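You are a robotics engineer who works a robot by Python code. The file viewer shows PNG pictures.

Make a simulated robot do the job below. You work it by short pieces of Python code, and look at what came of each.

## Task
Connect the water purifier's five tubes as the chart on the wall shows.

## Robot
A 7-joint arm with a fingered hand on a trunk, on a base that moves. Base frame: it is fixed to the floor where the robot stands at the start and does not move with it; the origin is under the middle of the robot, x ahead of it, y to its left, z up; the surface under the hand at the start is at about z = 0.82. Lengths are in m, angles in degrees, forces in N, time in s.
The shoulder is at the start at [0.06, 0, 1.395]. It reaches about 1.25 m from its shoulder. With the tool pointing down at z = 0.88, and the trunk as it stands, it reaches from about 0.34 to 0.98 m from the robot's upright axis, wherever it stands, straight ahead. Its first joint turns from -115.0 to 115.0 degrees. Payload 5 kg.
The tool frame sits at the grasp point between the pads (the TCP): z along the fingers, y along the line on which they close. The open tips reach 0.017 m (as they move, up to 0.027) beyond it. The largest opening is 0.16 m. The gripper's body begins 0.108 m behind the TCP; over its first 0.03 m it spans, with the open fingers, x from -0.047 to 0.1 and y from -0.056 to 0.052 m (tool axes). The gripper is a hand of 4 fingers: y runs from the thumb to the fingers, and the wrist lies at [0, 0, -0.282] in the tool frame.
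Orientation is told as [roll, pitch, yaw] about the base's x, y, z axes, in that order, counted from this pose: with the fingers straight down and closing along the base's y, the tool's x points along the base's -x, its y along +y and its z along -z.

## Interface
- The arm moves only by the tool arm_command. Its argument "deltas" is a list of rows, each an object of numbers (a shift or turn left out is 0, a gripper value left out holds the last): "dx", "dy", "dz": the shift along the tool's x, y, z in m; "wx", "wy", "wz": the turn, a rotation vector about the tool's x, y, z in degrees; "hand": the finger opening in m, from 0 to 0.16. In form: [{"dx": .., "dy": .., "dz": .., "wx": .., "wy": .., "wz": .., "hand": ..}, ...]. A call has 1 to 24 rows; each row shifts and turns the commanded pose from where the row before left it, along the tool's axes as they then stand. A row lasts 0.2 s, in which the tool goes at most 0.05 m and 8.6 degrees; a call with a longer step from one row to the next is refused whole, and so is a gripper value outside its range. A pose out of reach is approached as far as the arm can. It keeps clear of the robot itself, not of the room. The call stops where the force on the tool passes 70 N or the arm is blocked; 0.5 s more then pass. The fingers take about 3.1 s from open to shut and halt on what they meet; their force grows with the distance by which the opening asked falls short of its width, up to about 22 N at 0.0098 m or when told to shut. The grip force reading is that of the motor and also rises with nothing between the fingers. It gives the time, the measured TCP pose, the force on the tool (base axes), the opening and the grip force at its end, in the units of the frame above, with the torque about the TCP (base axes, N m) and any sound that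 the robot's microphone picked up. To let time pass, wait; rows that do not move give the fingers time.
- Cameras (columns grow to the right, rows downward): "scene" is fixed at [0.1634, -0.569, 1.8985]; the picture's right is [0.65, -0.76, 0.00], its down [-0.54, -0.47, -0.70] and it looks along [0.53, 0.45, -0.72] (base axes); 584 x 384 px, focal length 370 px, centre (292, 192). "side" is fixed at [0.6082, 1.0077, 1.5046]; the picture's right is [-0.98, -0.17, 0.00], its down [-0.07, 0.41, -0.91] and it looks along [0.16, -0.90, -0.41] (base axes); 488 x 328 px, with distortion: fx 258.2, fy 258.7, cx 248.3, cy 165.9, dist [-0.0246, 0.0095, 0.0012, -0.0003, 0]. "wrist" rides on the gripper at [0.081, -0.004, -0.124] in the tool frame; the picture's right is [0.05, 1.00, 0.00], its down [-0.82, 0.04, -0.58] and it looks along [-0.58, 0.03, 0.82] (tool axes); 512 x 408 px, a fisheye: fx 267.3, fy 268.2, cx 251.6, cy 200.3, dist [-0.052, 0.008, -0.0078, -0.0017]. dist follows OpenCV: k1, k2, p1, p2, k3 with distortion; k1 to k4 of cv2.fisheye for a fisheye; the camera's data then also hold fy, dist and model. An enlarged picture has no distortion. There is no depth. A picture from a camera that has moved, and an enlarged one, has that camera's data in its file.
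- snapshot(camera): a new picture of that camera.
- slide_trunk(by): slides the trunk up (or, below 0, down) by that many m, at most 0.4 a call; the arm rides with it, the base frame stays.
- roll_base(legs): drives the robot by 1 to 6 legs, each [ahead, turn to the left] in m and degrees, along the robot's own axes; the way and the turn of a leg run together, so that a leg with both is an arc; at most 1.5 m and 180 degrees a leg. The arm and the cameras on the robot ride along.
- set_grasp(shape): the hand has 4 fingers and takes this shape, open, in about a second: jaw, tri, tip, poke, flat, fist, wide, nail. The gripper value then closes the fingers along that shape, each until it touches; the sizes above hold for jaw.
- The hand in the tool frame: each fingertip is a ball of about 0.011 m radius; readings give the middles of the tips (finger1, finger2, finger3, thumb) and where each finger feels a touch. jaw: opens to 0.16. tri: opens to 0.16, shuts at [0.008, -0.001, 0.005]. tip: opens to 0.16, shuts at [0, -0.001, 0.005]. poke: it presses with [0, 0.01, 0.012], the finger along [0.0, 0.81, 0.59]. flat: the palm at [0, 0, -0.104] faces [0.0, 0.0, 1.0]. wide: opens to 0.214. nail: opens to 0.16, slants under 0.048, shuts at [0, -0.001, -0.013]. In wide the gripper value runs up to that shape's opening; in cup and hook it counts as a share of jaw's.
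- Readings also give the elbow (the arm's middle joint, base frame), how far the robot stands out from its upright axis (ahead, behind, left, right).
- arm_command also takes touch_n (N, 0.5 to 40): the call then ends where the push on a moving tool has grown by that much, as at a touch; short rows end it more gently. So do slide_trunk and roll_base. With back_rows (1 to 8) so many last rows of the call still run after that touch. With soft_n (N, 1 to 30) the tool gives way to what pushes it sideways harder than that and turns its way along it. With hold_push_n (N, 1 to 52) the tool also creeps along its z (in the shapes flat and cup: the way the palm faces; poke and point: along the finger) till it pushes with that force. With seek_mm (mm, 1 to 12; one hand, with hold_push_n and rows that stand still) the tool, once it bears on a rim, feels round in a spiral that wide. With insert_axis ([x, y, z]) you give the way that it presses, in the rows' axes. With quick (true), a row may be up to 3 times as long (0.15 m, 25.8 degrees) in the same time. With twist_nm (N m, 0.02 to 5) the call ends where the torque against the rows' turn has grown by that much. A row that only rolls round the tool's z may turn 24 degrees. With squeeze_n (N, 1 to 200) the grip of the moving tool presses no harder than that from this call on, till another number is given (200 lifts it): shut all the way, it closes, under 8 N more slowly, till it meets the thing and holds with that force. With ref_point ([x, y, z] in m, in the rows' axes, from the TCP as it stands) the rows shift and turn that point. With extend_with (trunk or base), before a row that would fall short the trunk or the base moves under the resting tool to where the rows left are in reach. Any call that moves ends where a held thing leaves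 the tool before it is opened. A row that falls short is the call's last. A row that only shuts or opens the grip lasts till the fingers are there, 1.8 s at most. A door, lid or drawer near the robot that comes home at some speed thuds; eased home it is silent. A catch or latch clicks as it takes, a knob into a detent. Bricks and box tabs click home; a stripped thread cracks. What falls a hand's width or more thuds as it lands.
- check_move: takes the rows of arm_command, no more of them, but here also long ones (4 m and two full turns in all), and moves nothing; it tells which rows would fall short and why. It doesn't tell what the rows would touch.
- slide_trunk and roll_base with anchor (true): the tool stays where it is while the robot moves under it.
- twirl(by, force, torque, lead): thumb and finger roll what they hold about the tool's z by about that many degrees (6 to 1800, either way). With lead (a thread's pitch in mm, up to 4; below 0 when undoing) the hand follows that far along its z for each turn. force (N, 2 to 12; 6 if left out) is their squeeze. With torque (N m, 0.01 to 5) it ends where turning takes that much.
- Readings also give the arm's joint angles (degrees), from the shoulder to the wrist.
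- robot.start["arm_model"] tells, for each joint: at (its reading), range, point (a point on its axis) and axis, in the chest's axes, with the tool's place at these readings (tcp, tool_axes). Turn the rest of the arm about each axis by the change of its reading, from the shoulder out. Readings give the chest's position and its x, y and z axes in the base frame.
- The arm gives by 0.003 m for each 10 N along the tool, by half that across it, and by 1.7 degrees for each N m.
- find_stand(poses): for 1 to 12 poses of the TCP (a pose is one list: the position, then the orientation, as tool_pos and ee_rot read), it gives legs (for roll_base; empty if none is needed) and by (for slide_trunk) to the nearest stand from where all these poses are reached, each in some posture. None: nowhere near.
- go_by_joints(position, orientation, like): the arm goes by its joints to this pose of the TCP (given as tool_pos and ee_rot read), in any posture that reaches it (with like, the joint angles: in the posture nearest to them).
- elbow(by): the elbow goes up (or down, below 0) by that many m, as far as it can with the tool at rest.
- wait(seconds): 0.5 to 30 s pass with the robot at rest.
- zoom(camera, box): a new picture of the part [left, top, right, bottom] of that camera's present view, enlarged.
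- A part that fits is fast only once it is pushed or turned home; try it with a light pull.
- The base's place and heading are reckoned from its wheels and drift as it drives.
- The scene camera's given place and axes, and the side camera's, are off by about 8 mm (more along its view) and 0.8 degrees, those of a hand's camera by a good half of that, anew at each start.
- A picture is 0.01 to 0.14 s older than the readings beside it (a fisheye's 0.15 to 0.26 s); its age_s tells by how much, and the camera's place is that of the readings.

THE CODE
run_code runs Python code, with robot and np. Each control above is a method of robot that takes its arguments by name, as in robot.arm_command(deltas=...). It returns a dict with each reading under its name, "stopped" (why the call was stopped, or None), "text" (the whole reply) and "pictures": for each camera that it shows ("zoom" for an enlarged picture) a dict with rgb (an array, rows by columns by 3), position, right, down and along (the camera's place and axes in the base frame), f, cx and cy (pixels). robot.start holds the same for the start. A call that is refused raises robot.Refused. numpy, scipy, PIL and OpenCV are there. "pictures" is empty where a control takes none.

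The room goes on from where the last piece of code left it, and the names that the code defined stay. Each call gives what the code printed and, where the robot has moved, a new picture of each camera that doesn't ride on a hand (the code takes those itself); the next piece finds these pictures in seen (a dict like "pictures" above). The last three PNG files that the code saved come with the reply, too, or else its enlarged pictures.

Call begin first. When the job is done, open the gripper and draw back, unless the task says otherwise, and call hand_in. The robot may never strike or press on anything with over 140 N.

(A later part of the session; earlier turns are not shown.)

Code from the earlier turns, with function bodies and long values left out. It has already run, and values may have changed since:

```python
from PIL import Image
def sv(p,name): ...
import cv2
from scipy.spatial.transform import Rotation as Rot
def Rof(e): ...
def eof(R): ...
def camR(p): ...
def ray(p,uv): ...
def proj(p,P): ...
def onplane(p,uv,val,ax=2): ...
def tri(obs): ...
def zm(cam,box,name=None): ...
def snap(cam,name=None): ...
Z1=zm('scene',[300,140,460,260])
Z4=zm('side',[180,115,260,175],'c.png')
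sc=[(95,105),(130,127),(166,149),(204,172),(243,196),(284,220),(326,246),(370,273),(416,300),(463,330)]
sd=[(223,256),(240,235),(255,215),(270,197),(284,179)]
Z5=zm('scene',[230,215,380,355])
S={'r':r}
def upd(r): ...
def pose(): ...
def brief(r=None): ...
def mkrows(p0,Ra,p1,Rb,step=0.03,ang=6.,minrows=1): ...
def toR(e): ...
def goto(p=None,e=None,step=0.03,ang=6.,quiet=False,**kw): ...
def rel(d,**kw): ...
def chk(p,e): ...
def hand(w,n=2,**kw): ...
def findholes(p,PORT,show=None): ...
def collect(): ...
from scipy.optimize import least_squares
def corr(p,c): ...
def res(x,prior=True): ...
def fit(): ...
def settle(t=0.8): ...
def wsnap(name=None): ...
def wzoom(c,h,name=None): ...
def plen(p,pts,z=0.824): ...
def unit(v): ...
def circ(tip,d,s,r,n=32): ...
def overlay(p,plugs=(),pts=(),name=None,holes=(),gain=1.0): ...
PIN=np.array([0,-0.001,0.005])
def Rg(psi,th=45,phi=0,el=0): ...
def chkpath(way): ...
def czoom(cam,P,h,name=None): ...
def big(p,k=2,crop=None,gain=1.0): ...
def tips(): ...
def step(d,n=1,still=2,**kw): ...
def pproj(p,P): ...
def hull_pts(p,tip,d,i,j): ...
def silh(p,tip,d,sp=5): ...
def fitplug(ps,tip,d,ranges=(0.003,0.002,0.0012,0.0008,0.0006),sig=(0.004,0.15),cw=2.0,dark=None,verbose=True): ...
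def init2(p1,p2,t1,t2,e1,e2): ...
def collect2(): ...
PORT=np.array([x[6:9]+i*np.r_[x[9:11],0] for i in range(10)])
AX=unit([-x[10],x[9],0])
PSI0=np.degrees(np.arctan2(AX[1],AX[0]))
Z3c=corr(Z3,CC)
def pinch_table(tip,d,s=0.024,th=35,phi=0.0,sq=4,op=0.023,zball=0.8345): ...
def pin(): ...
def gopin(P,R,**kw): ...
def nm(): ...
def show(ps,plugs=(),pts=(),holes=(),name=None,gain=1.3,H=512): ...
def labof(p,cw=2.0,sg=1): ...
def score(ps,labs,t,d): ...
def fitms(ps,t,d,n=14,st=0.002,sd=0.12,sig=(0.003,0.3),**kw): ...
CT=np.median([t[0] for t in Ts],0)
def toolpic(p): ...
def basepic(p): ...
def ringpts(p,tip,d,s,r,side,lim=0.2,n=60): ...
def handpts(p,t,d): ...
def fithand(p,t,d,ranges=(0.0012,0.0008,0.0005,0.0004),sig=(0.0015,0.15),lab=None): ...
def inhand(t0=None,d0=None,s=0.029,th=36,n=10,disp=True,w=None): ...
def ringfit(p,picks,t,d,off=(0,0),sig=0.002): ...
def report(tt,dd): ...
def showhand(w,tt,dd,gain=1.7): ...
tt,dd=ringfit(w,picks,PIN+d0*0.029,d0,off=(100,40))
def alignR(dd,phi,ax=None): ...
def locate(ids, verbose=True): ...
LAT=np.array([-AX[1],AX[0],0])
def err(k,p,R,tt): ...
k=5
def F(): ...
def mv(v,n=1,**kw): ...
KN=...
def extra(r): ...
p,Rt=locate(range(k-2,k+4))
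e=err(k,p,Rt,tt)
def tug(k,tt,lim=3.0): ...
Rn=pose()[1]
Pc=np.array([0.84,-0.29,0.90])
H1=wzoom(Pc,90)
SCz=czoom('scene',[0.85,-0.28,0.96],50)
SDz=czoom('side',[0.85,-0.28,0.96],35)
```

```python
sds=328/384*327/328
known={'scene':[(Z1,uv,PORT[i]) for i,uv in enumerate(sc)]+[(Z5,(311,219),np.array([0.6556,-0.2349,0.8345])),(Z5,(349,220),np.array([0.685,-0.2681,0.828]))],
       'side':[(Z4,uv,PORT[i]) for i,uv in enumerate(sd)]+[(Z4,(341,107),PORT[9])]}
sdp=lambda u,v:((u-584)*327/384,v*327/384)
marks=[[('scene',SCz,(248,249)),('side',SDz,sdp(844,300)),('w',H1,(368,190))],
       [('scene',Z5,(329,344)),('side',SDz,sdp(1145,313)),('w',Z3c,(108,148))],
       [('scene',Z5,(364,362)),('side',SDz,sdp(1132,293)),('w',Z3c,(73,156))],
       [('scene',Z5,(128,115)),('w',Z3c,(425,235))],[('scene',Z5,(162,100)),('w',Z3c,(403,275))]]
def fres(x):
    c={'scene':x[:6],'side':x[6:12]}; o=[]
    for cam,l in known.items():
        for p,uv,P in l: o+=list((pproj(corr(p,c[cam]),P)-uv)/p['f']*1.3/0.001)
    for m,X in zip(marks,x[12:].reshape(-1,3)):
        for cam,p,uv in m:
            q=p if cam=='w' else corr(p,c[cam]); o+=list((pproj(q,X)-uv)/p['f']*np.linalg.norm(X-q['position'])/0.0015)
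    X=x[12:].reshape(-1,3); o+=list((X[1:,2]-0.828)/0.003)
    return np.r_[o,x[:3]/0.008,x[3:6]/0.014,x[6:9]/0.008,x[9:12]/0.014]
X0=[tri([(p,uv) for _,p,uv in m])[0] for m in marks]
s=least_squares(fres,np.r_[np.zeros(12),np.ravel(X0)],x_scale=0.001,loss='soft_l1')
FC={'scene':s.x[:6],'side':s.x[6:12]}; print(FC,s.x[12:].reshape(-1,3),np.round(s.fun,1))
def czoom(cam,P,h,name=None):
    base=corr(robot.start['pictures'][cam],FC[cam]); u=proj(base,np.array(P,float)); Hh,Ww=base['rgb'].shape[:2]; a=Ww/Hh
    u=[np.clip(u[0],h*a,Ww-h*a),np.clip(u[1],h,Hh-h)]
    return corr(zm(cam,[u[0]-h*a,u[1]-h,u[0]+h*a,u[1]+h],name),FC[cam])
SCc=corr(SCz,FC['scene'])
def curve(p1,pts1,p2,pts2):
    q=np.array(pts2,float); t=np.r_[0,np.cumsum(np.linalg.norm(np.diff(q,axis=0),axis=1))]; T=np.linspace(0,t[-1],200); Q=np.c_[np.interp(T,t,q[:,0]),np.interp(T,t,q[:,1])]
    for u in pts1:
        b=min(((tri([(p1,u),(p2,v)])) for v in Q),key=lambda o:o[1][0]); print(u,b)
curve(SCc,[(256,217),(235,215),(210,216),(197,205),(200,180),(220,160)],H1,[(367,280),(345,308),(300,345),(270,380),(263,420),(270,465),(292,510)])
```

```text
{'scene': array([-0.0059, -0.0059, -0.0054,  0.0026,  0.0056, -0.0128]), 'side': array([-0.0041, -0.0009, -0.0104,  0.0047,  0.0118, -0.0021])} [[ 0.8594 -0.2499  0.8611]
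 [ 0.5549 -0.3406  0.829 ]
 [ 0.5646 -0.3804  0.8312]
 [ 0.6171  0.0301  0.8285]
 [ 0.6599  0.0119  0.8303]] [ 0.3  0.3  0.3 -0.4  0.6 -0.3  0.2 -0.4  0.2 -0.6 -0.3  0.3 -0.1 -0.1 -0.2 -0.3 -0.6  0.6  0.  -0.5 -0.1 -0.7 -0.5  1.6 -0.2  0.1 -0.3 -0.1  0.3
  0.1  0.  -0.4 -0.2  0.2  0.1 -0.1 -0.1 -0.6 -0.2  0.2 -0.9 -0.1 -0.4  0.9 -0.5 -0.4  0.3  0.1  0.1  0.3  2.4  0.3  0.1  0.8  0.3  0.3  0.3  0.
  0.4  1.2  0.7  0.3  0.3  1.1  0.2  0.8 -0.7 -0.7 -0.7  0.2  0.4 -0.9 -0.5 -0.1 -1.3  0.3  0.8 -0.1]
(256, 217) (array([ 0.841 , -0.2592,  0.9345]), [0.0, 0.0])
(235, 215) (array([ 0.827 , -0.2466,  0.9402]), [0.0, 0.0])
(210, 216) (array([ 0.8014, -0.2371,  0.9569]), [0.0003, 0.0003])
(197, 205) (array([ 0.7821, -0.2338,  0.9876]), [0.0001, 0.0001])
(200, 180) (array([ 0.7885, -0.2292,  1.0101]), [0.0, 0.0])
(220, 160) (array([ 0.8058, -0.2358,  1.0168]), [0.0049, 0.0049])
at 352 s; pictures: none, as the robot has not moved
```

```python
t2=np.array([0.8594,-0.2499,0.8611]); d2=np.array([0,0,-1.]); G=t2-d2*0.031
R=Rg(0,38,-85,-90); print(R)
way=[([0.76,-0.13,1.02],Rg(-10,38,-70,0)),([0.78,-0.15,0.99],Rg(0,38,-85,-45)),(G-R[:,2]*0.09+[-0.04,0,0],R),(G-R[:,2]*0.07,R),(G,R)]
r=chkpath([(np.array(p)-R_@PIN,R_) for p,R_ in way])
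if 'every row' in r['text']:
    hand(0.04,1)
    for p,R_ in way[:3]: gopin(p,R_,step=0.015,ang=4)
    settle(1)
    H2=wzoom(G,70); show([H2,czoom('side',G+[0,0.1,0.08],45)],[(t2,d2)])
```

```text
[[-0.0537 -0.9962 -0.0687]
 [-0.6133  0.0872 -0.785 ]
 [ 0.788  -0.     -0.6157]]
10 every row is in reach
fingertips at the last pose, as now bent (base frame): [[0.734, -0.241, 0.928], [0.798, -0.244, 0.892], [0.739, -0.206, 0.88], [0.921, -0.253, 0.892]]
clock=359.5 | tool_pos=[0.7551, -0.1256, 1.0216] | ee_rot=[-74.0, -11.7, 26.2] | wrist_force=[-0.3, -0.5, -0.5] | gripper_width=0.0401 | finger_force=0.0 | joint angles=[-46.8, 79.7, -42.4, 107.0, -80.8, 32.8, 8.3]
clock=362.7 | tool_pos=[0.7806, -0.1469, 0.9918] | ee_rot=[-55.7, 30.9, 46.0] | wrist_force=[0.9, 0.2, 0.9] | gripper_width=0.0401 | finger_force=0.2 | joint angles=[-35.6, 72.7, -36.0, 103.0, -80.6, 27.3, -49.5]
clock=365.8 | tool_pos=[0.8223, -0.1737, 0.9492] | ee_rot=[0.7, 52.0, 85.6] | wrist_force=[-0.2, -0.3, 0.1] | gripper_width=0.0401 | finger_force=0.0 | joint angles=[-8.1, 74.4, -8.0, 71.9, -52.2, 59.5, -131.9]
at 368 s; pictures: scene, side, p0020.png
```

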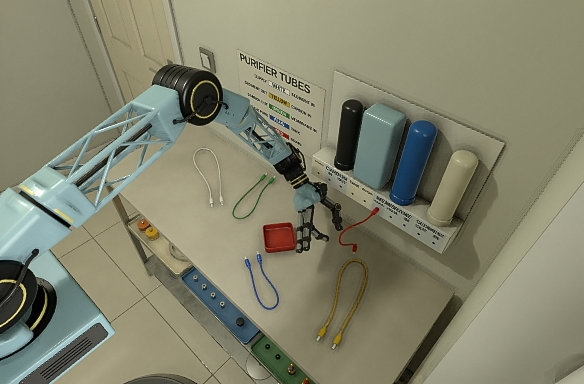

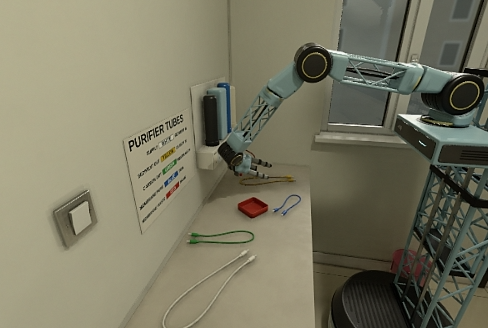

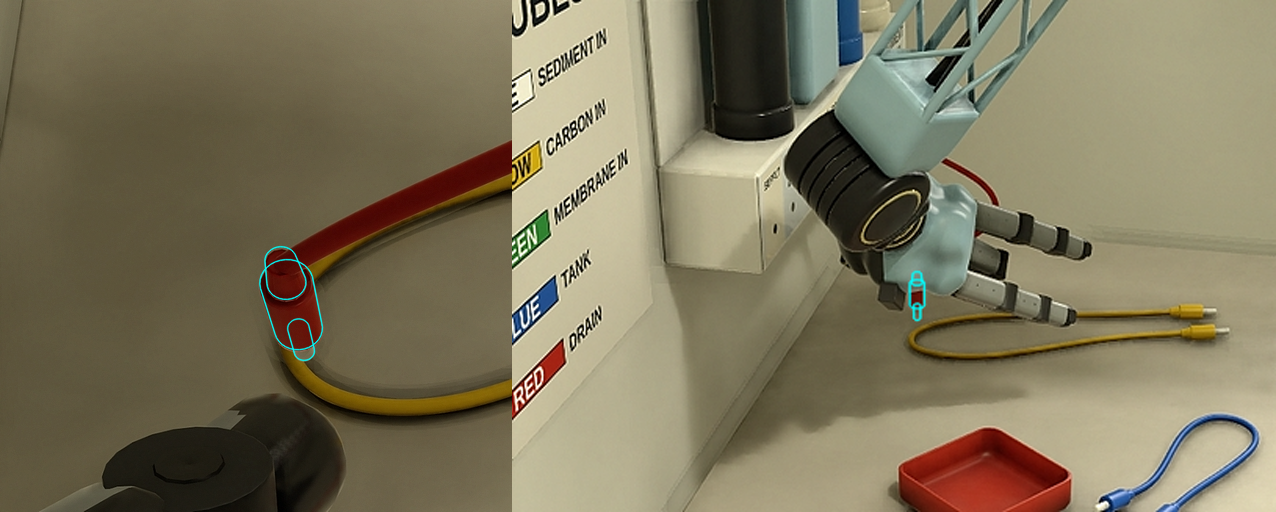

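```python
gopin(G-R[:,2]*0.06,R,step=0.01,quiet=True)
gopin(G-R[:,2]*0.025,R,step=0.008,quiet=True,touch_n=3); settle(1)
H3=wzoom(G,55)
t2,d2=fitms([basepic(H3),H1],t2,d2,n=6); G=t2-d2*0.031
gopin(G,R,step=0.005,touch_n=3); settle(1)
H4=wzoom([254,184],60)
show([basepic(H4),czoom('scene',G,22)],[(t2,d2)],[pin()])
```

```text
scores [np.float64(0.77), np.float64(0.75), np.float64(0.69), np.float64(0.69), np.float64(0.69)] tip [ 0.8605 -0.2515  0.8607] d [-0.0365 -0.0594 -0.9976] heading -121.6 elev -86.0
clock=374.9 | tool_pos=[0.8626, -0.245, 0.8925] | ee_rot=[-0.1, 52.0, 85.2] | wrist_force=[0.1, 0.5, -0.6] | gripper_width=0.0401 | finger_force=0.1 | joint angles=[-2.7, 83.6, -8.8, 58.4, -52.6, 58.7, -137.0]
at 376 s; pictures: scene, side, p0021.png
```

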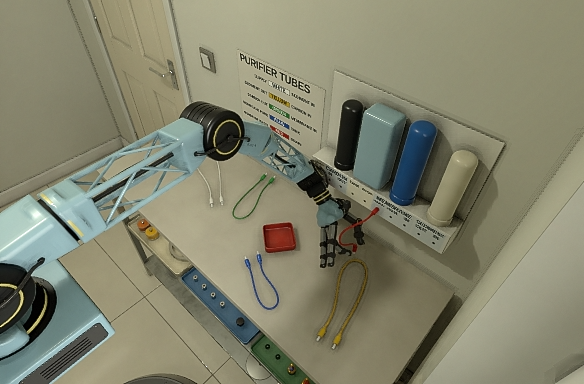

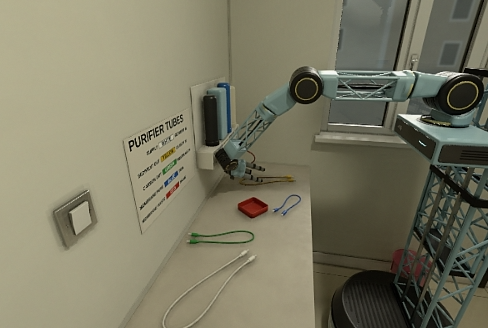

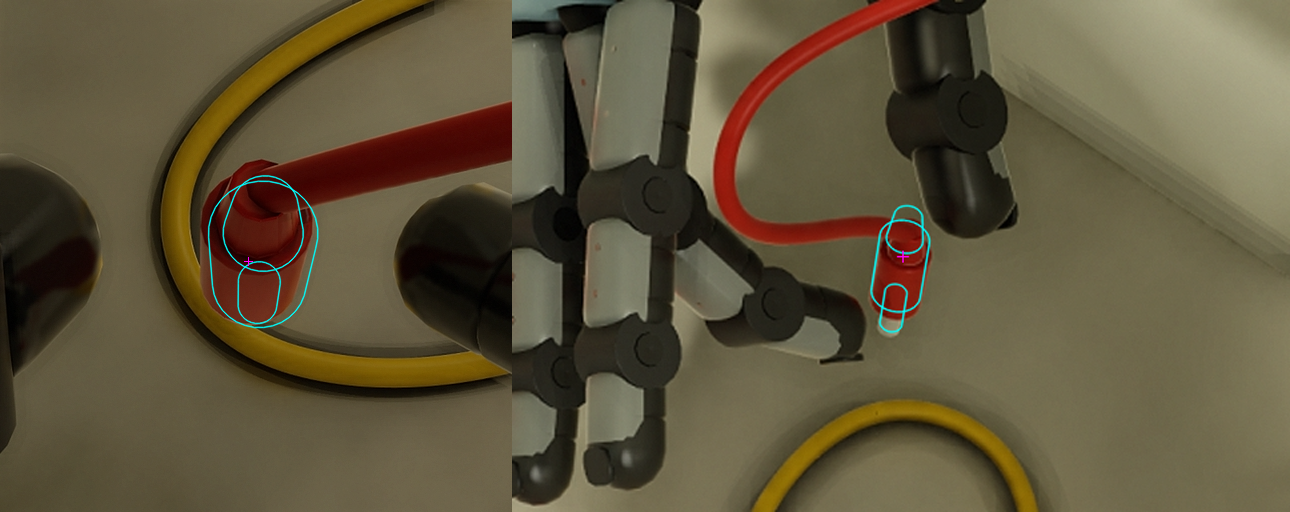

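```python
Rn=pose()[1]; nn=Rn@np.array([np.sin(.66),0,np.cos(.66)])
step(nn*0.0022); hand(0.022,1); settle(0.5)
H4=wzoom([254,184],50)
hand(0.0,2,squeeze_n=4); brief(); hand(0.0,2,squeeze_n=22); settle(0.5); brief(); print(S['r']['fingertips'])
show([H4,wzoom([254,184],50),czoom('scene',G,18)])
```

```text
clock=380.8 | tool_pos=[0.8626, -0.2452, 0.8925] | ee_rot=[-0.1, 52.0, 85.2] | wrist_force=[0.6, 0.0, -0.4] | mean force=[0.03, -0.11, -0.01] | gripper_width=0.0102 | finger_force=3.8 | joint angles=[-2.6, 83.6, -8.8, 58.4, -52.7, 58.6, -137.0]
    touch [None, [0.0001, 0.0084, 0.0063], None, [-0.0002, -0.0075, 0.0044]]
clock=382.2 | tool_pos=[0.8626, -0.2452, 0.8926] | ee_rot=[-0.1, 52.0, 85.2] | wrist_force=[-0.7, 0.5, 0.0] | mean force=[-0.36, -0.21, -0.06] | gripper_width=0.01 | finger_force=21.4 | joint angles=[-2.6, 83.6, -8.8, 58.4, -52.7, 58.6, -137.0]
    touch [None, [-0.0004, 0.0075, 0.0047], None, [-0.0003, -0.0068, 0.0048]]
[[0.03, 0.0983, 0.0035], [-0.0002, 0.0151, 0.0058], [-0.0302, 0.0953, 0.0034], [-0.0004, -0.0169, 0.0039]]
at 382 s; pictures: scene, side, p0022.png
```

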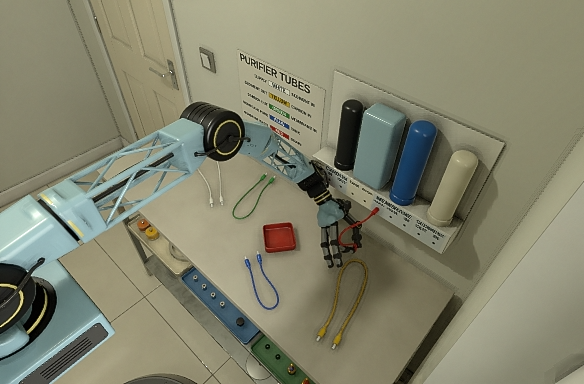

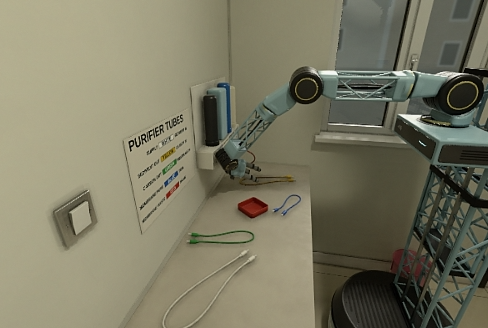

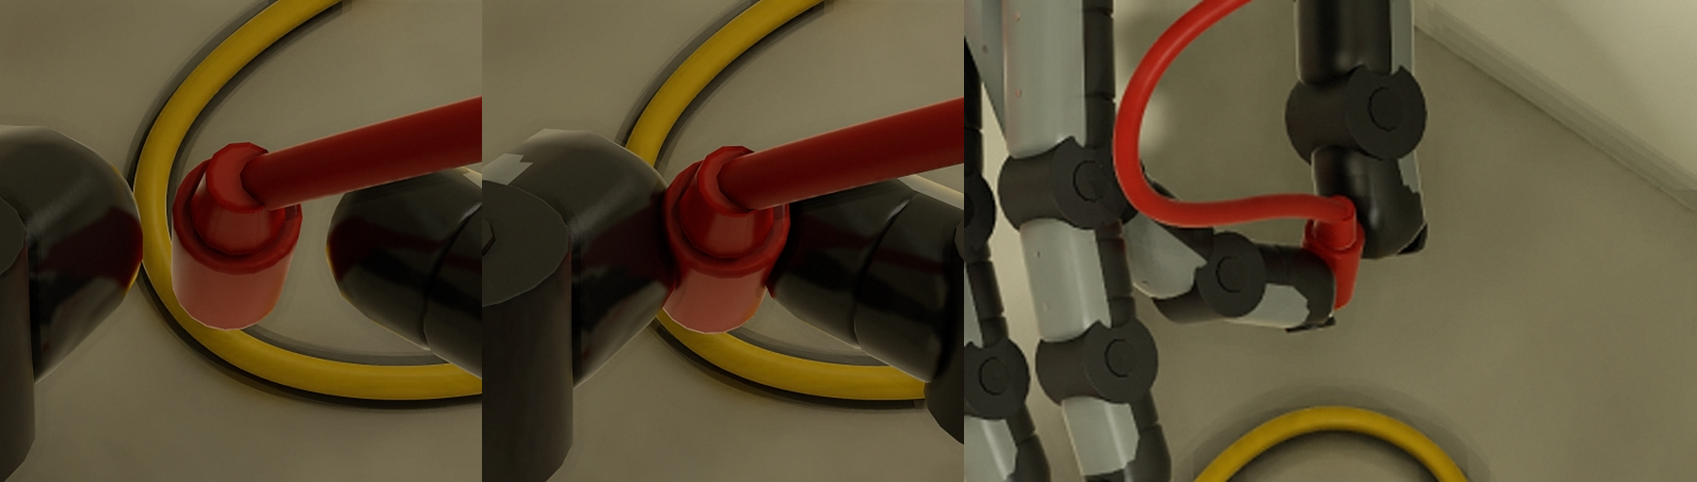

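```python
for P,R in [([0.845,-0.215,0.92],Rg(0,38,-85,-75)),([0.835,-0.205,0.98],Rg(0,38,-80,-38)),([0.855,-0.215,1.04],Rg(PSI0,38,-72,0))]:
    r=gopin(P,R,step=0.01,ang=4)
    if r['stopped']: break
settle(1.0)
def handpic(gain=1.7):
    w=toolpic(wzoom([254,184],42)); im=np.clip(np.asarray(w['rgb'])*gain,0,255).astype(np.uint8)
    Image.fromarray(cv2.resize(im[60:420,110:410],None,fx=2,fy=2,interpolation=cv2.INTER_CUBIC)).save(nm()); return w
wh=handpic(); show([czoom('scene',pin(),40),czoom('side',pin(),25)],H=384)
```

```text
clock=383.7 | tool_pos=[0.8444, -0.2135, 0.9225] | ee_rot=[-22.9, 48.5, 66.9] | wrist_force=[-0.2, 0.5, 0.5] | gripper_width=0.01 | finger_force=22.3 | joint angles=[-10.2, 76.2, -15.4, 75.3, -57.6, 46.1, -113.2]
    touch [None, [-0.0006, 0.0076, 0.0049], None, [-0.0006, -0.0069, 0.0042]]
clock=386.2 | tool_pos=[0.8311, -0.2022, 0.9826] | ee_rot=[-57.7, 23.9, 41.5] | wrist_force=[-0.7, -0.6, 0.0] | gripper_width=0.0101 | finger_force=22.2 | joint angles=[-32.8, 78.4, -42.5, 95.4, -74.3, 20.0, -48.1]
    touch [None, [0.0006, 0.0078, 0.005], None, [0.0001, -0.0073, 0.0035]]
clock=389.2 | tool_pos=[0.8527, -0.2091, 1.0396] | ee_rot=[-76.1, -11.3, 35.3] | wrist_force=[0.4, 0.5, 0.1] | gripper_width=0.0101 | finger_force=22.1 | joint angles=[-36.2, 82.2, -46.1, 99.8, -106.2, 31.5, 22.3]
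    touch [None, [0.0, 0.008, 0.0048], None, [0.0004, -0.0073, 0.0034]]
at 390 s; pictures: scene, side, p0023.png, p0024.png
```

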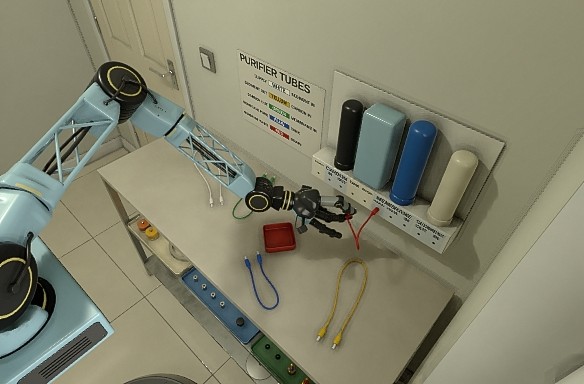

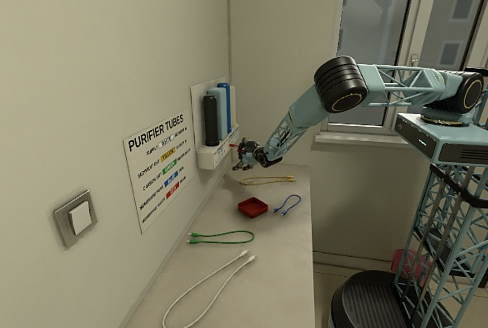

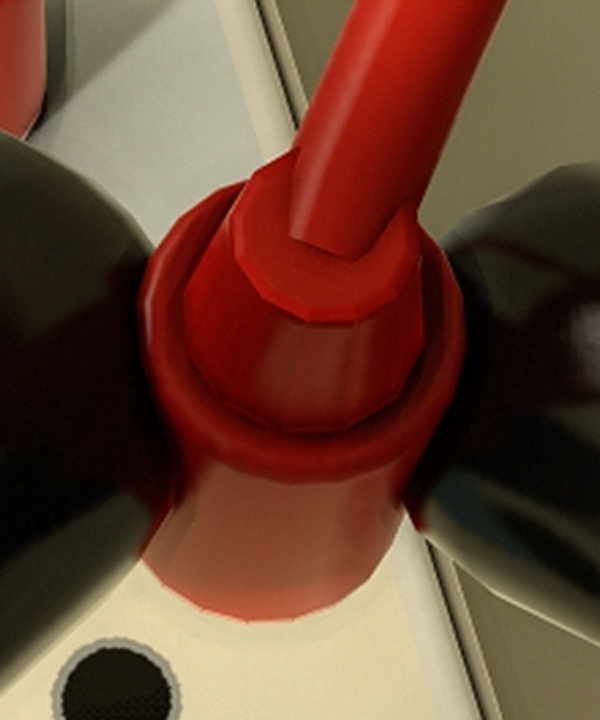

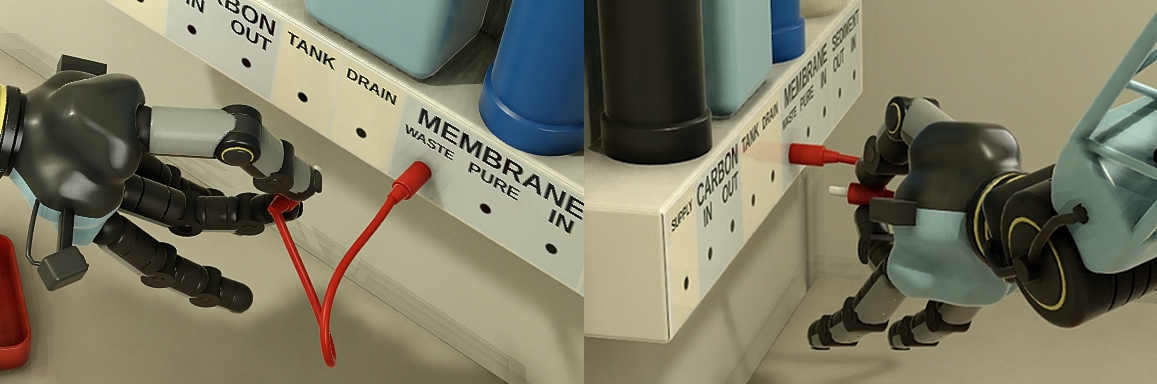

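```python
def hfit(w,picks,th=38,s=0.03):
    pk={k:[(a/2+110,b/2+60) for a,b in v] for k,v in picks.items()}
    d0=np.array([-np.cos(np.radians(th)),0,np.sin(np.radians(th))])
    tt,dd=ringfit(w,pk,PIN+d0*s,d0); report(tt,dd); showhand(w,tt,dd); return tt,dd
tt,dd=hfit(wh,{'front':[(142,560),(180,597),(230,620),(280,622),(330,607),(370,577),(402,515)],
'rear':[(138,320),(148,270),(180,220),(235,184),(465,330),(452,270),(425,232),(165,425),(215,465),(290,484),(360,475),(420,440),(450,390)],
'boot':[(232,235),(240,275),(270,305),(310,323),(360,320),(400,296),(420,250),(250,180),(290,153)]})
p0,Rn=pose(); show([czoom('side',pin(),10)],[(p0+Rn@tt,Rn@dd),(PORT[5]+AX*0.015,AX)],H=384)
```

```text
rms px 2.7495693149297384
tip [-0.0219 -0.0015  0.0211] theta 38.1 yaw -2.1 s 0.0272 off [-0.0005  0.0005 -0.0006]
at 390 s; pictures: p0025.png, p0026.png
```

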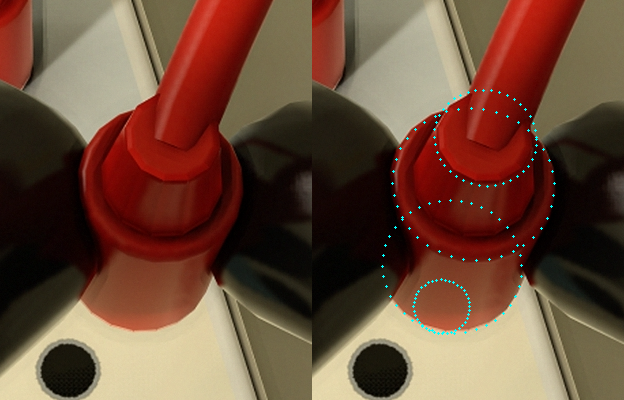

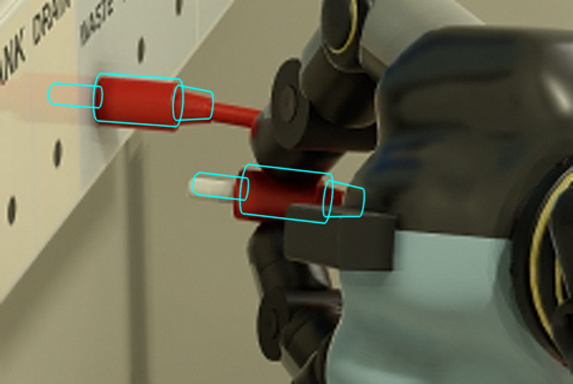

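```python
RINGS={'tip':(0.0008,0.0031),'front':(0.0153,0.00715),'rear':(0.0387,0.00718),'boot':(0.049,0.0041)}
tt=tt+unit(tt-CT)*0.0015
def approach(k,tt,dd,phi=-70):
    R=alignR(dd,phi)
    r=goto(PORT[k]-AX*0.020-R@tt,R,step=0.008,ang=2,touch_n=4,quiet=True); settle(0.8)
    if r['stopped']: return False
    ids=range(k-4,k+5)
    p,Rt=locate(ids); e=err(k,p,Rt,tt); print('tip err mm',np.round(e*1000,1),'axis err',np.round(np.degrees([(Rt@dd)@LAT,(Rt@dd)[2]]),1))
    w0=wzoom([250,200],45)
    mv([-0.004-e[0],-e[1],-e[2]],n=6,still=4)
    p,Rt=locate(ids); e=err(k,p,Rt,tt); print('tip err mm',np.round(e*1000,1),np.round(F(),1))
    mv([0,-e[1],-e[2]],still=3); S['depth']=e[0]
    show([w0,wzoom([250,200],45)],H=384); return True
def push(k,tt,fmax=20):
    cmd=S['depth']; snapd=False
    for i in range(40):
        f=F()[0]; ds=0.002 if f>-5 else 0.001
        r=mv([ds,0,0],n=1,still=3); cmd+=ds; f=F(); dep=err(k,*pose(),tt)[0]; ex=extra(r); snapd|=any('snap' in l for l in ex)
        print('cmd %.1f depth %.1f'%(cmd*1000,dep*1000),np.round(f,1),ex if ex else '')
        if r['stopped']: break
        if cmd<0.0075 and f[0]<-5.5: print('blocked early'); break
        if f[0]<-fmax or (snapd and f[0]<-13.5): break
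        if np.hypot(f[1],f[2])>3: mv([0,np.clip(f[1]*0.00015,-.0006,.0006),np.clip(f[2]*0.00015,-.0006,.0006)],still=2)
    S['depth']=cmd; return snapd
k=4
if approach(k,tt,dd): print(push(k,tt))
show([wzoom([250,190],42),czoom('scene',PORT[k]-AX*0.02,15)],H=384)
```

```text
holes [2, 3, 4, 6, 7, 8] corr mm [ 0.4 -0.2 -1.4] deg [0.   0.03 0.04] res [ 0.2  0.  -0.3 -0.3  0.1  0.1  0.1  0.2 -0.1 -0.1  0.1  0. ]
tip err mm [-21.    0.1  -0.5] axis err [-0.  -0.1]
holes [2, 3, 6, 7] corr mm [ 0.6  0.7 -0.7] deg [0.01 0.01 0.04] res [-0.  -0.2  0.1  0.2 -0.1 -0.   0.2  0.1]
tip err mm [-3.6 -0.6 -0.2] [0.  0.2 0. ]
cmd -1.6 depth -1.9 [-0.  -0.1  0. ] 
cmd 0.4 depth 0.2 [ 0.1  0.1 -0.2] 
cmd 2.4 depth 2.3 [ 0.1  0.3 -0.1] 
cmd 4.4 depth 3.8 [-1.2  0.2 -1.3] 
cmd 6.4 depth 4.5 [-3.2  0.4 -0.7] 
cmd 8.4 depth 5.3 [-3.2 -0.1 -1.6] 
cmd 10.4 depth 7.1 [-3.4  0.1 -0.7] 
cmd 12.4 depth 9.4 [-5.5  0.4 -0.3] 
cmd 13.4 depth 9.7 [-6.4  0.8 -0.8] 
cmd 14.4 depth 9.3 [-8.   0.3 -0.3] 
cmd 15.4 depth 10.5 [-9.3  0.7 -1.2] 
cmd 16.4 depth 11.7 [-11.4   0.2  -0.3] 
cmd 17.4 depth 12.1 [-12.8   0.1   0.2] 
cmd 18.4 depth 14.9 [-9.7 -0.3 -0.7] ['heard: snap']
cmd 19.4 depth 15.5 [-10.1   0.4  -1. ] 
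cmd 20.4 depth 15.6 [-11.1  -0.4  -0.4] 
cmd 21.4 depth 15.8 [-12.9   0.1   0.3] 
cmd 22.4 depth 15.8 [-16.    1.2   0.4] 
True
at 412 s; pictures: scene, side, p0027.png, p0028.png
```

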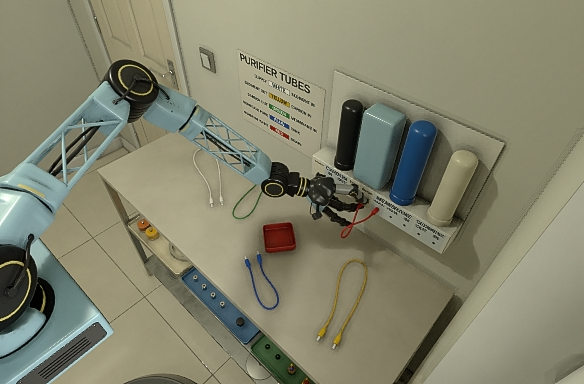

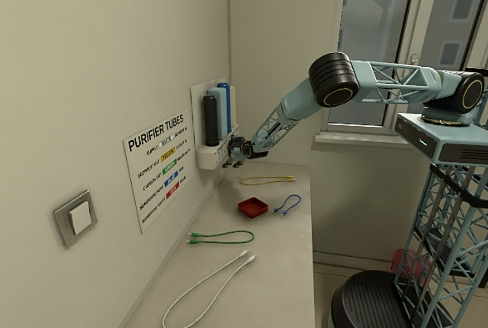

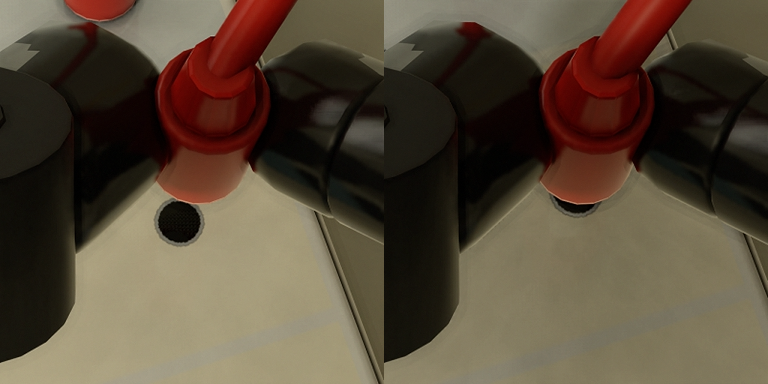

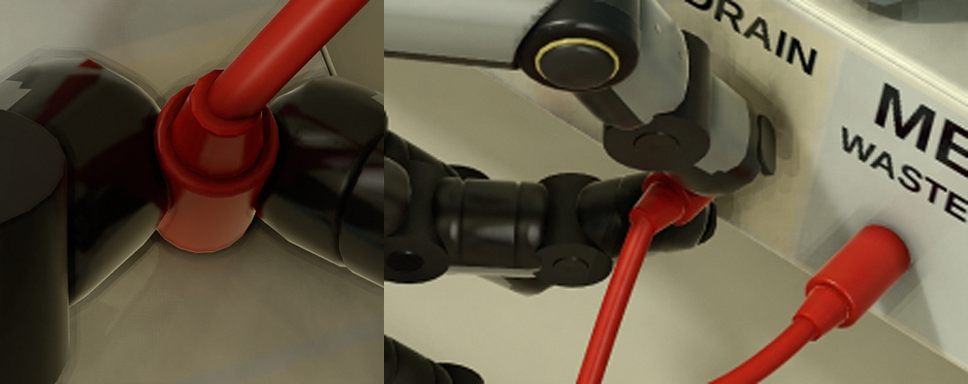

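```python
def tug(k,tt,lim=3.0):
    d0=err(k,*pose(),tt)[0]
    for i in range(14):
        f=F()[0]; r=mv([-0.002 if f<-4 else -0.001,0,0],n=1,still=3)
        if F()[0]>lim or r['stopped']: break
    print('tug: depth before %.1f, under pull %.1f'%(d0*1000,err(k,*pose(),tt)[0]*1000),np.round(F(),1),extra(r))
    mv([0.0003*F()[0]+0.001,0,0],still=3); print('relaxed',np.round(F(),1))
def letgo():
    hand(0.03,2); settle(0.5); Rn=pose()[1]
    rel(-Rn[:,2]*0.03-AX*0.02,step=0.006,touch_n=3,quiet=True)
tug(k,tt); letgo()
rel([-0.05,0.08,0.02],step=0.015); settle(1)
show([czoom('scene',[0.85,-0.24,1.0],45),czoom('side',[0.85,-0.24,1.0],35)],H=384)
```

```text
tug: depth before 15.8, under pull 14.5 [ 3.4 -0.1 -0.5] []
relaxed [ 0.3 -0.5 -2. ]
clock=424.5 | tool_pos=[0.8209, -0.1132, 1.0749] | ee_rot=[-72.5, -10.6, 34.9] | wrist_force=[-0.1, -0.1, -0.4] | gripper_width=0.0313 | finger_force=0.1 | joint angles=[-45.2, 74.5, -45.1, 106.5, -96.7, 29.6, 12.2]
at 425 s; pictures: scene, side, p0029.png
```

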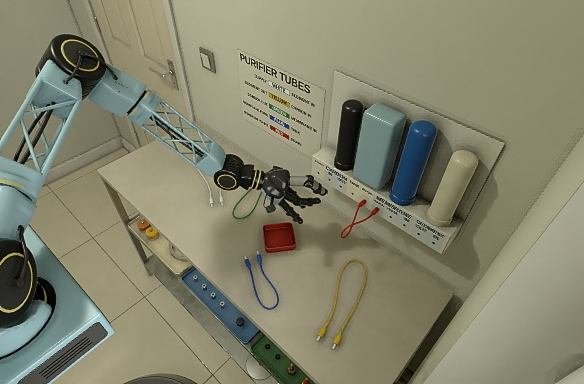

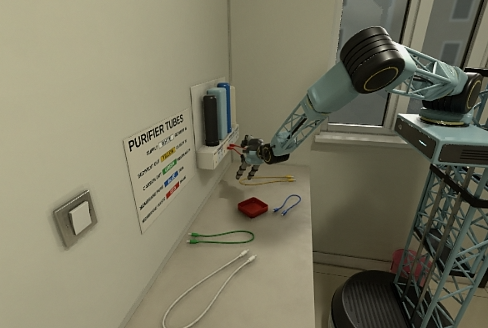

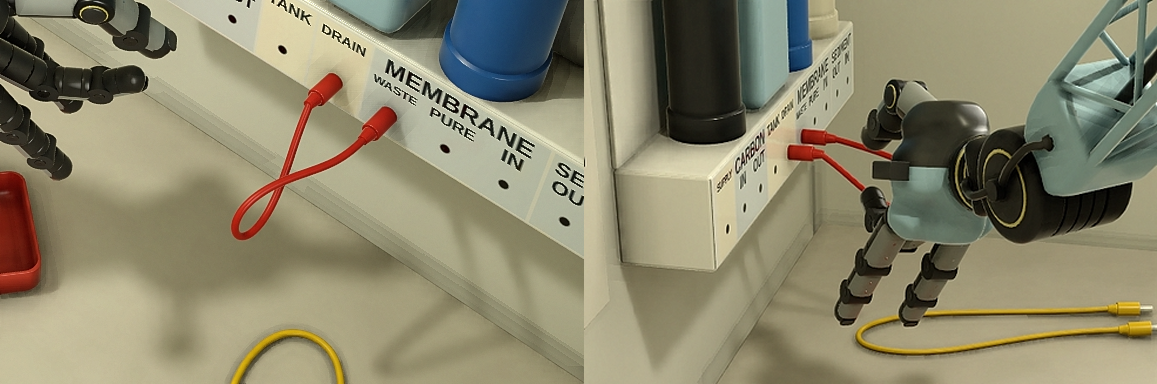

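```python
def viajoints(P,R,like):
    R=toR(R); r=upd(robot.go_by_joints(position=[float(v) for v in P],orientation=[float(v) for v in eof(R)],like=like)); brief(); return r
def run(way,step=0.02,ang=5,pinned=True,**kw):
    w2=[((np.array(p,float)-toR(R)@PIN) if pinned else np.array(p,float),toR(R)) for p,R in way]
    p0,Ra=pose(); rows=[]
    for p,R in w2: rows+=mkrows(p0,Ra,p,R,0.2,25); p0,Ra=p,R
    txt=robot.check_move(deltas=rows)['text']
    if 'every row' not in txt: print('NOT RUN',len(rows),txt); return False
    for p,R in w2:
        r=goto(p,R,step=step,ang=ang,quiet=True,**kw)
        if r['stopped']: return False
    brief(); return True
run([([0.68,-0.05,1.12],Rg(-20,38,-50)),([0.62,0.0,1.12],Rg(-70,20,0)),([0.60,0.0,1.10],Rg(-150,0,0)),([0.60,0.0,1.05],Rg(-220,0,0)),([0.62,0.03,0.95],Rg(-295,0,0))],step=0.03,ang=6)
```

```text
clock=439.3 | tool_pos=[0.6184, 0.0285, 0.9546] | ee_rot=[-0.1, 0.4, 64.8] | wrist_force=[0.8, 0.9, 1.2] | gripper_width=0.0313 | finger_force=0.0 | joint angles=[-29.9, 57.2, -32.0, 116.2, 68.5, 28.3, 150.6]
at 439 s; pictures: scene, side
```

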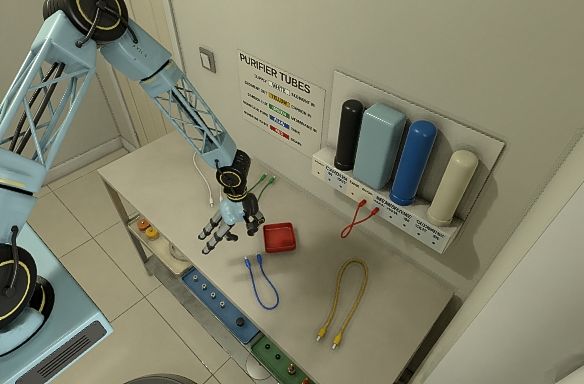

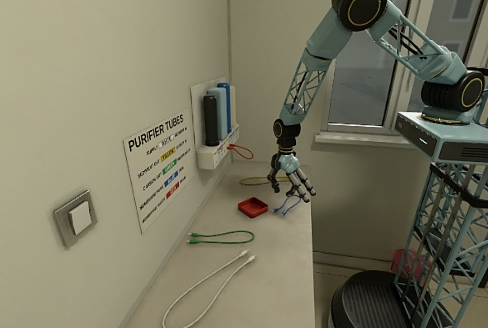

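```python
def hdir(psi,el=0): return np.array([np.cos(np.radians(psi))*np.cos(np.radians(el)),np.sin(np.radians(psi))*np.cos(np.radians(el)),np.sin(np.radians(el))])
def avgpic(p):
    a=basepic(p); q=dict(a); q['position']=(a['position']+p['position'])/2
    Rm=Rot.from_matrix([camR(a),camR(p)]).mean().as_matrix(); q['right'],q['down'],q['along']=Rm[:,0],Rm[:,1],Rm[:,2]; return q
def views(Pc,psi,h=60,spec=((0.06,0.885,0),(-0.01,0.875,15))):
    V=[]
    for off,z,th in spec:
        run([(np.r_[(Pc+hdir(psi)*off)[:2],z],Rg(psi,th,0))],step=0.015); settle(); V.append(avgpic(wzoom(Pc,h)))
    return V
hand(0.07,1)
V=views(np.array([0.625,-0.002,0.828]),65,h=75)
b1=fitms(V,[0.6171,0.0301,0.828],hdir(65),n=6); b2=fitms(V,[0.6599,0.0119,0.828],hdir(57),n=6); show(V,[b1,b2])
```

```text
clock=442.0 | tool_pos=[0.6498, 0.0536, 0.8921] | ee_rot=[-0.1, 0.0, 64.7] | wrist_force=[0.4, 0.9, 0.4] | gripper_width=0.0692 | finger_force=0.1 | joint angles=[-29.0, 64.6, -28.9, 108.4, 70.3, 27.5, 153.0]
clock=444.3 | tool_pos=[0.6205, -0.0113, 0.8798] | ee_rot=[-0.1, -15.0, 65.3] | wrist_force=[0.3, 0.1, 0.4] | gripper_width=0.0692 | finger_force=0.1 | joint angles=[-6.2, 61.8, -16.3, 115.2, 95.2, 28.1, 109.6]
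scores [np.float64(0.91), np.float64(0.91), np.float64(0.91), np.float64(0.91), np.float64(0.67)] tip [0.6176 0.0302 0.8295] d [0.4418 0.897  0.0168] heading 63.8 elev 1.0
scores [np.float64(0.94), np.float64(0.94), np.float64(0.94), np.float64(0.94), np.float64(0.72)] tip [0.6601 0.0118 0.8339] d [0.553  0.8245 0.1204] heading 56.2 elev 6.9
at 445 s; pictures: scene, side, p0030.png
```

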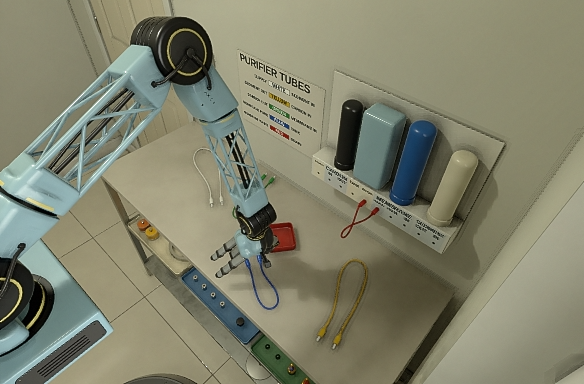

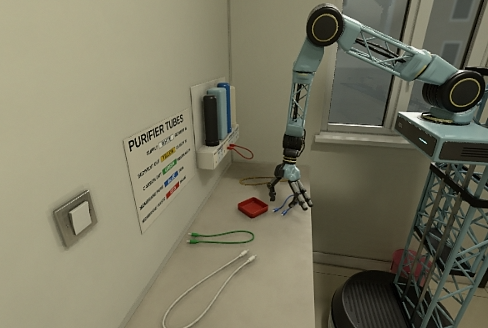

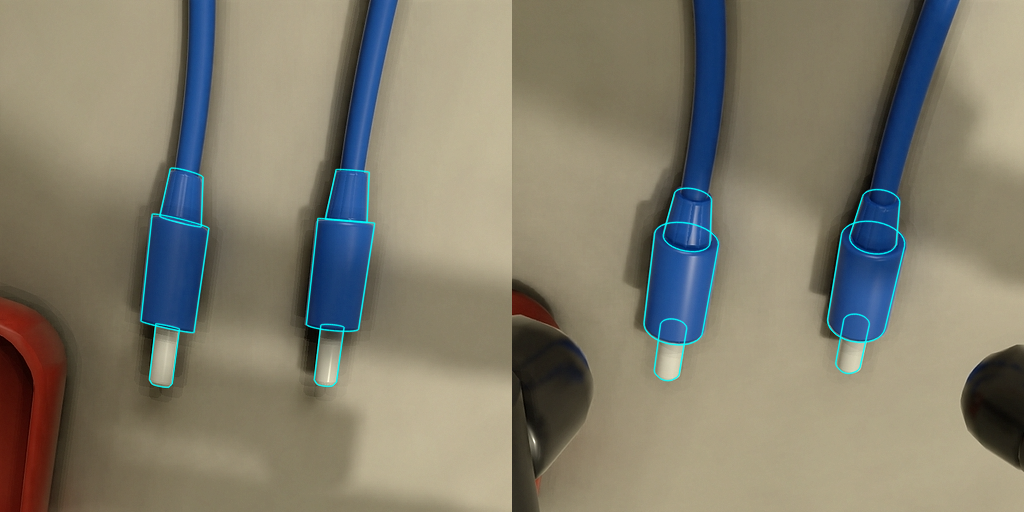

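```python
pinch_table(b1[0],b1[1],s=0.027,th=0,phi=0,sq=3)
w1=wzoom([252,170],50)
for i in range(3):
    r=step([0,0,0.003],n=2); print(r['gripper_width'],r['finger_force'],r.get('touch'),r['stopped'])
    if r['stopped']: break
settle(1); print(S['r']['gripper_width'])
show([w1,wzoom([252,170],50)],H=384)
```

```text
clock=451.4 | stopped=stopped in row 6: the force on the tool changed by as much as was asked; the commanded pose now lies on the row's line, as far along as the tool got | tool_pos=[0.605, 0.0061, 0.8393] | ee_rot=[0.1, 0.0, 63.6] | wrist_force=[-1.2, -0.3, 0.9] | gripper_width=0.0233 | finger_force=0.1 | joint angles=[-18.7, 66.7, -20.3, 111.8, 81.1, 18.9, 136.1]
    touch [None, None, None, [-0.0006, -0.0282, 0.0188]]
clock=452.2 | tool_pos=[0.6047, 0.0058, 0.839] | ee_rot=[0.1, -0.1, 63.4] | wrist_force=[0.2, -0.1, 2.4] | mean force=[0.93, 0.57, 2.98] | gripper_width=0.0238 | finger_force=0.2 | joint angles=[-18.5, 66.7, -20.2, 111.8, 81.5, 18.7, 135.7]
    touch [None, None, None, [0.0005, -0.0269, 0.0191]]
clock=454.2 | tool_pos=[0.6062, 0.0058, 0.8386] | ee_rot=[0.0, 0.0, 63.4] | wrist_force=[1.2, 0.0, 4.9] | mean force=[1.15, -0.58, 4.22] | gripper_width=0.008 | finger_force=2.8 | joint angles=[-18.6, 66.7, -20.3, 111.8, 81.4, 18.7, 135.8]
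    touch [None, [0.0, 0.0052, 0.0095], None, [-0.0016, -0.016, 0.0154]]
[[0.0297, 0.1138, -0.007], [0.0003, 0.0136, 0.0061], [-0.0306, 0.113, -0.0059], [-0.0009, -0.0188, 0.0037]]
0.0075 2.7 [None, [-0.0005, 0.0051, 0.0093], None, [0.0003, -0.008, 0.0092]] None
0.0075 3.3 [None, [0.0001, 0.0041, 0.0084], None, [0.0, -0.0085, 0.0092]] None
0.0075 2.8 [None, [-0.0009, 0.0056, 0.0093], None, [-0.0002, -0.0079, 0.0087]] None
0.0075
at 458 s; pictures: scene, side, p0031.png
```

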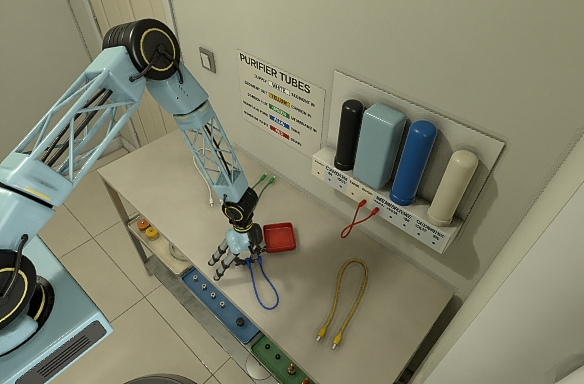

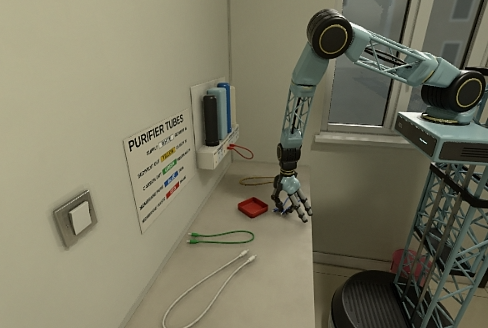

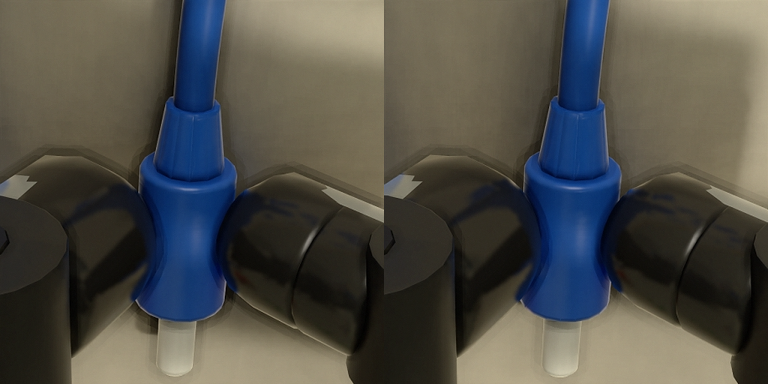

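```python
def edgex(y): return 0.4765+0.0294*(y+0.24)
z=pin()[2]-0.002; print(pin())
ok=run([([0.595,0.04,z],Rg(-270,0)),([0.56,0.065,z],Rg(-225,0)),([0.515,0.06,z],Rg(-182,0))],step=0.005,ang=3)
settle(0.5); w=avgpic(wzoom([252,170],100))
show([w,czoom('scene',pin()+[0.04,-0.05,0],45)],H=384); print(S['r']['gripper_width'])
```

```text
[0.6068 0.0043 0.8427]
clock=467.1 | tool_pos=[0.5142, 0.0576, 0.8465] | ee_rot=[0.2, 0.2, 177.9] | wrist_force=[-0.1, -1.1, 1.9] | gripper_width=0.007 | finger_force=3.0 | joint angles=[-1.2, 62.3, 6.2, 123.8, 43.0, -8.4, 53.6]
    touch [None, [0.0058, 0.0067, 0.0161], None, [-0.002, -0.009, 0.0119]]
0.007
at 468 s; pictures: scene, side, p0032.png
```

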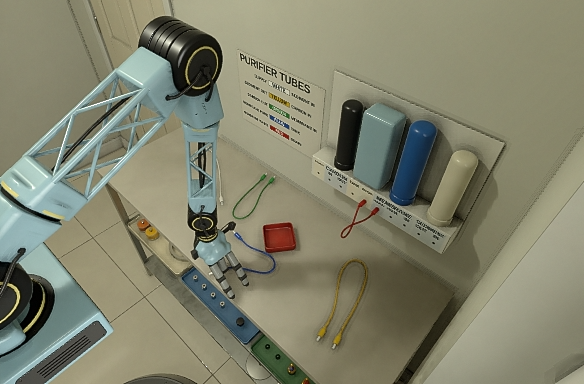

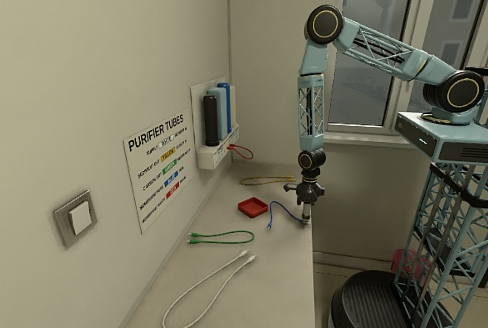

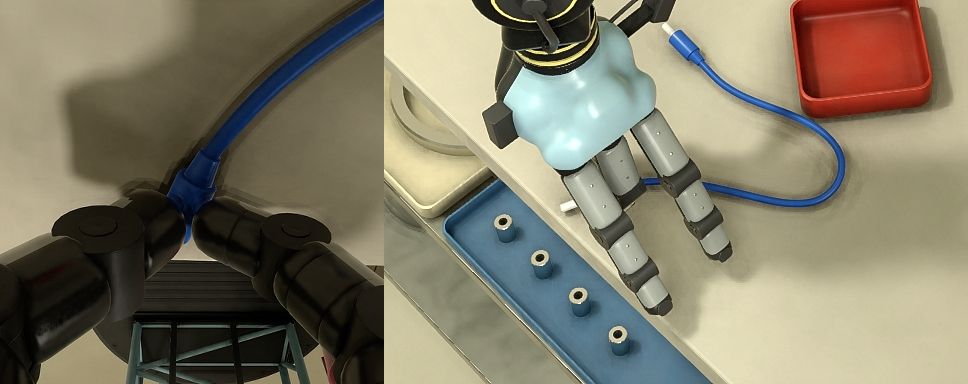

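```python
hand(0.035,2); settle(0.5); rel([0,0,0.04],step=0.01,quiet=True); hand(0.07,1); settle(1)
V=[avgpic(wzoom([252,130],90))]; show(V+[czoom('scene',pin()+[0.04,-0.05,-0.04],45)],H=384)
```

```text
at 474 s; pictures: scene, side, p0033.png
```

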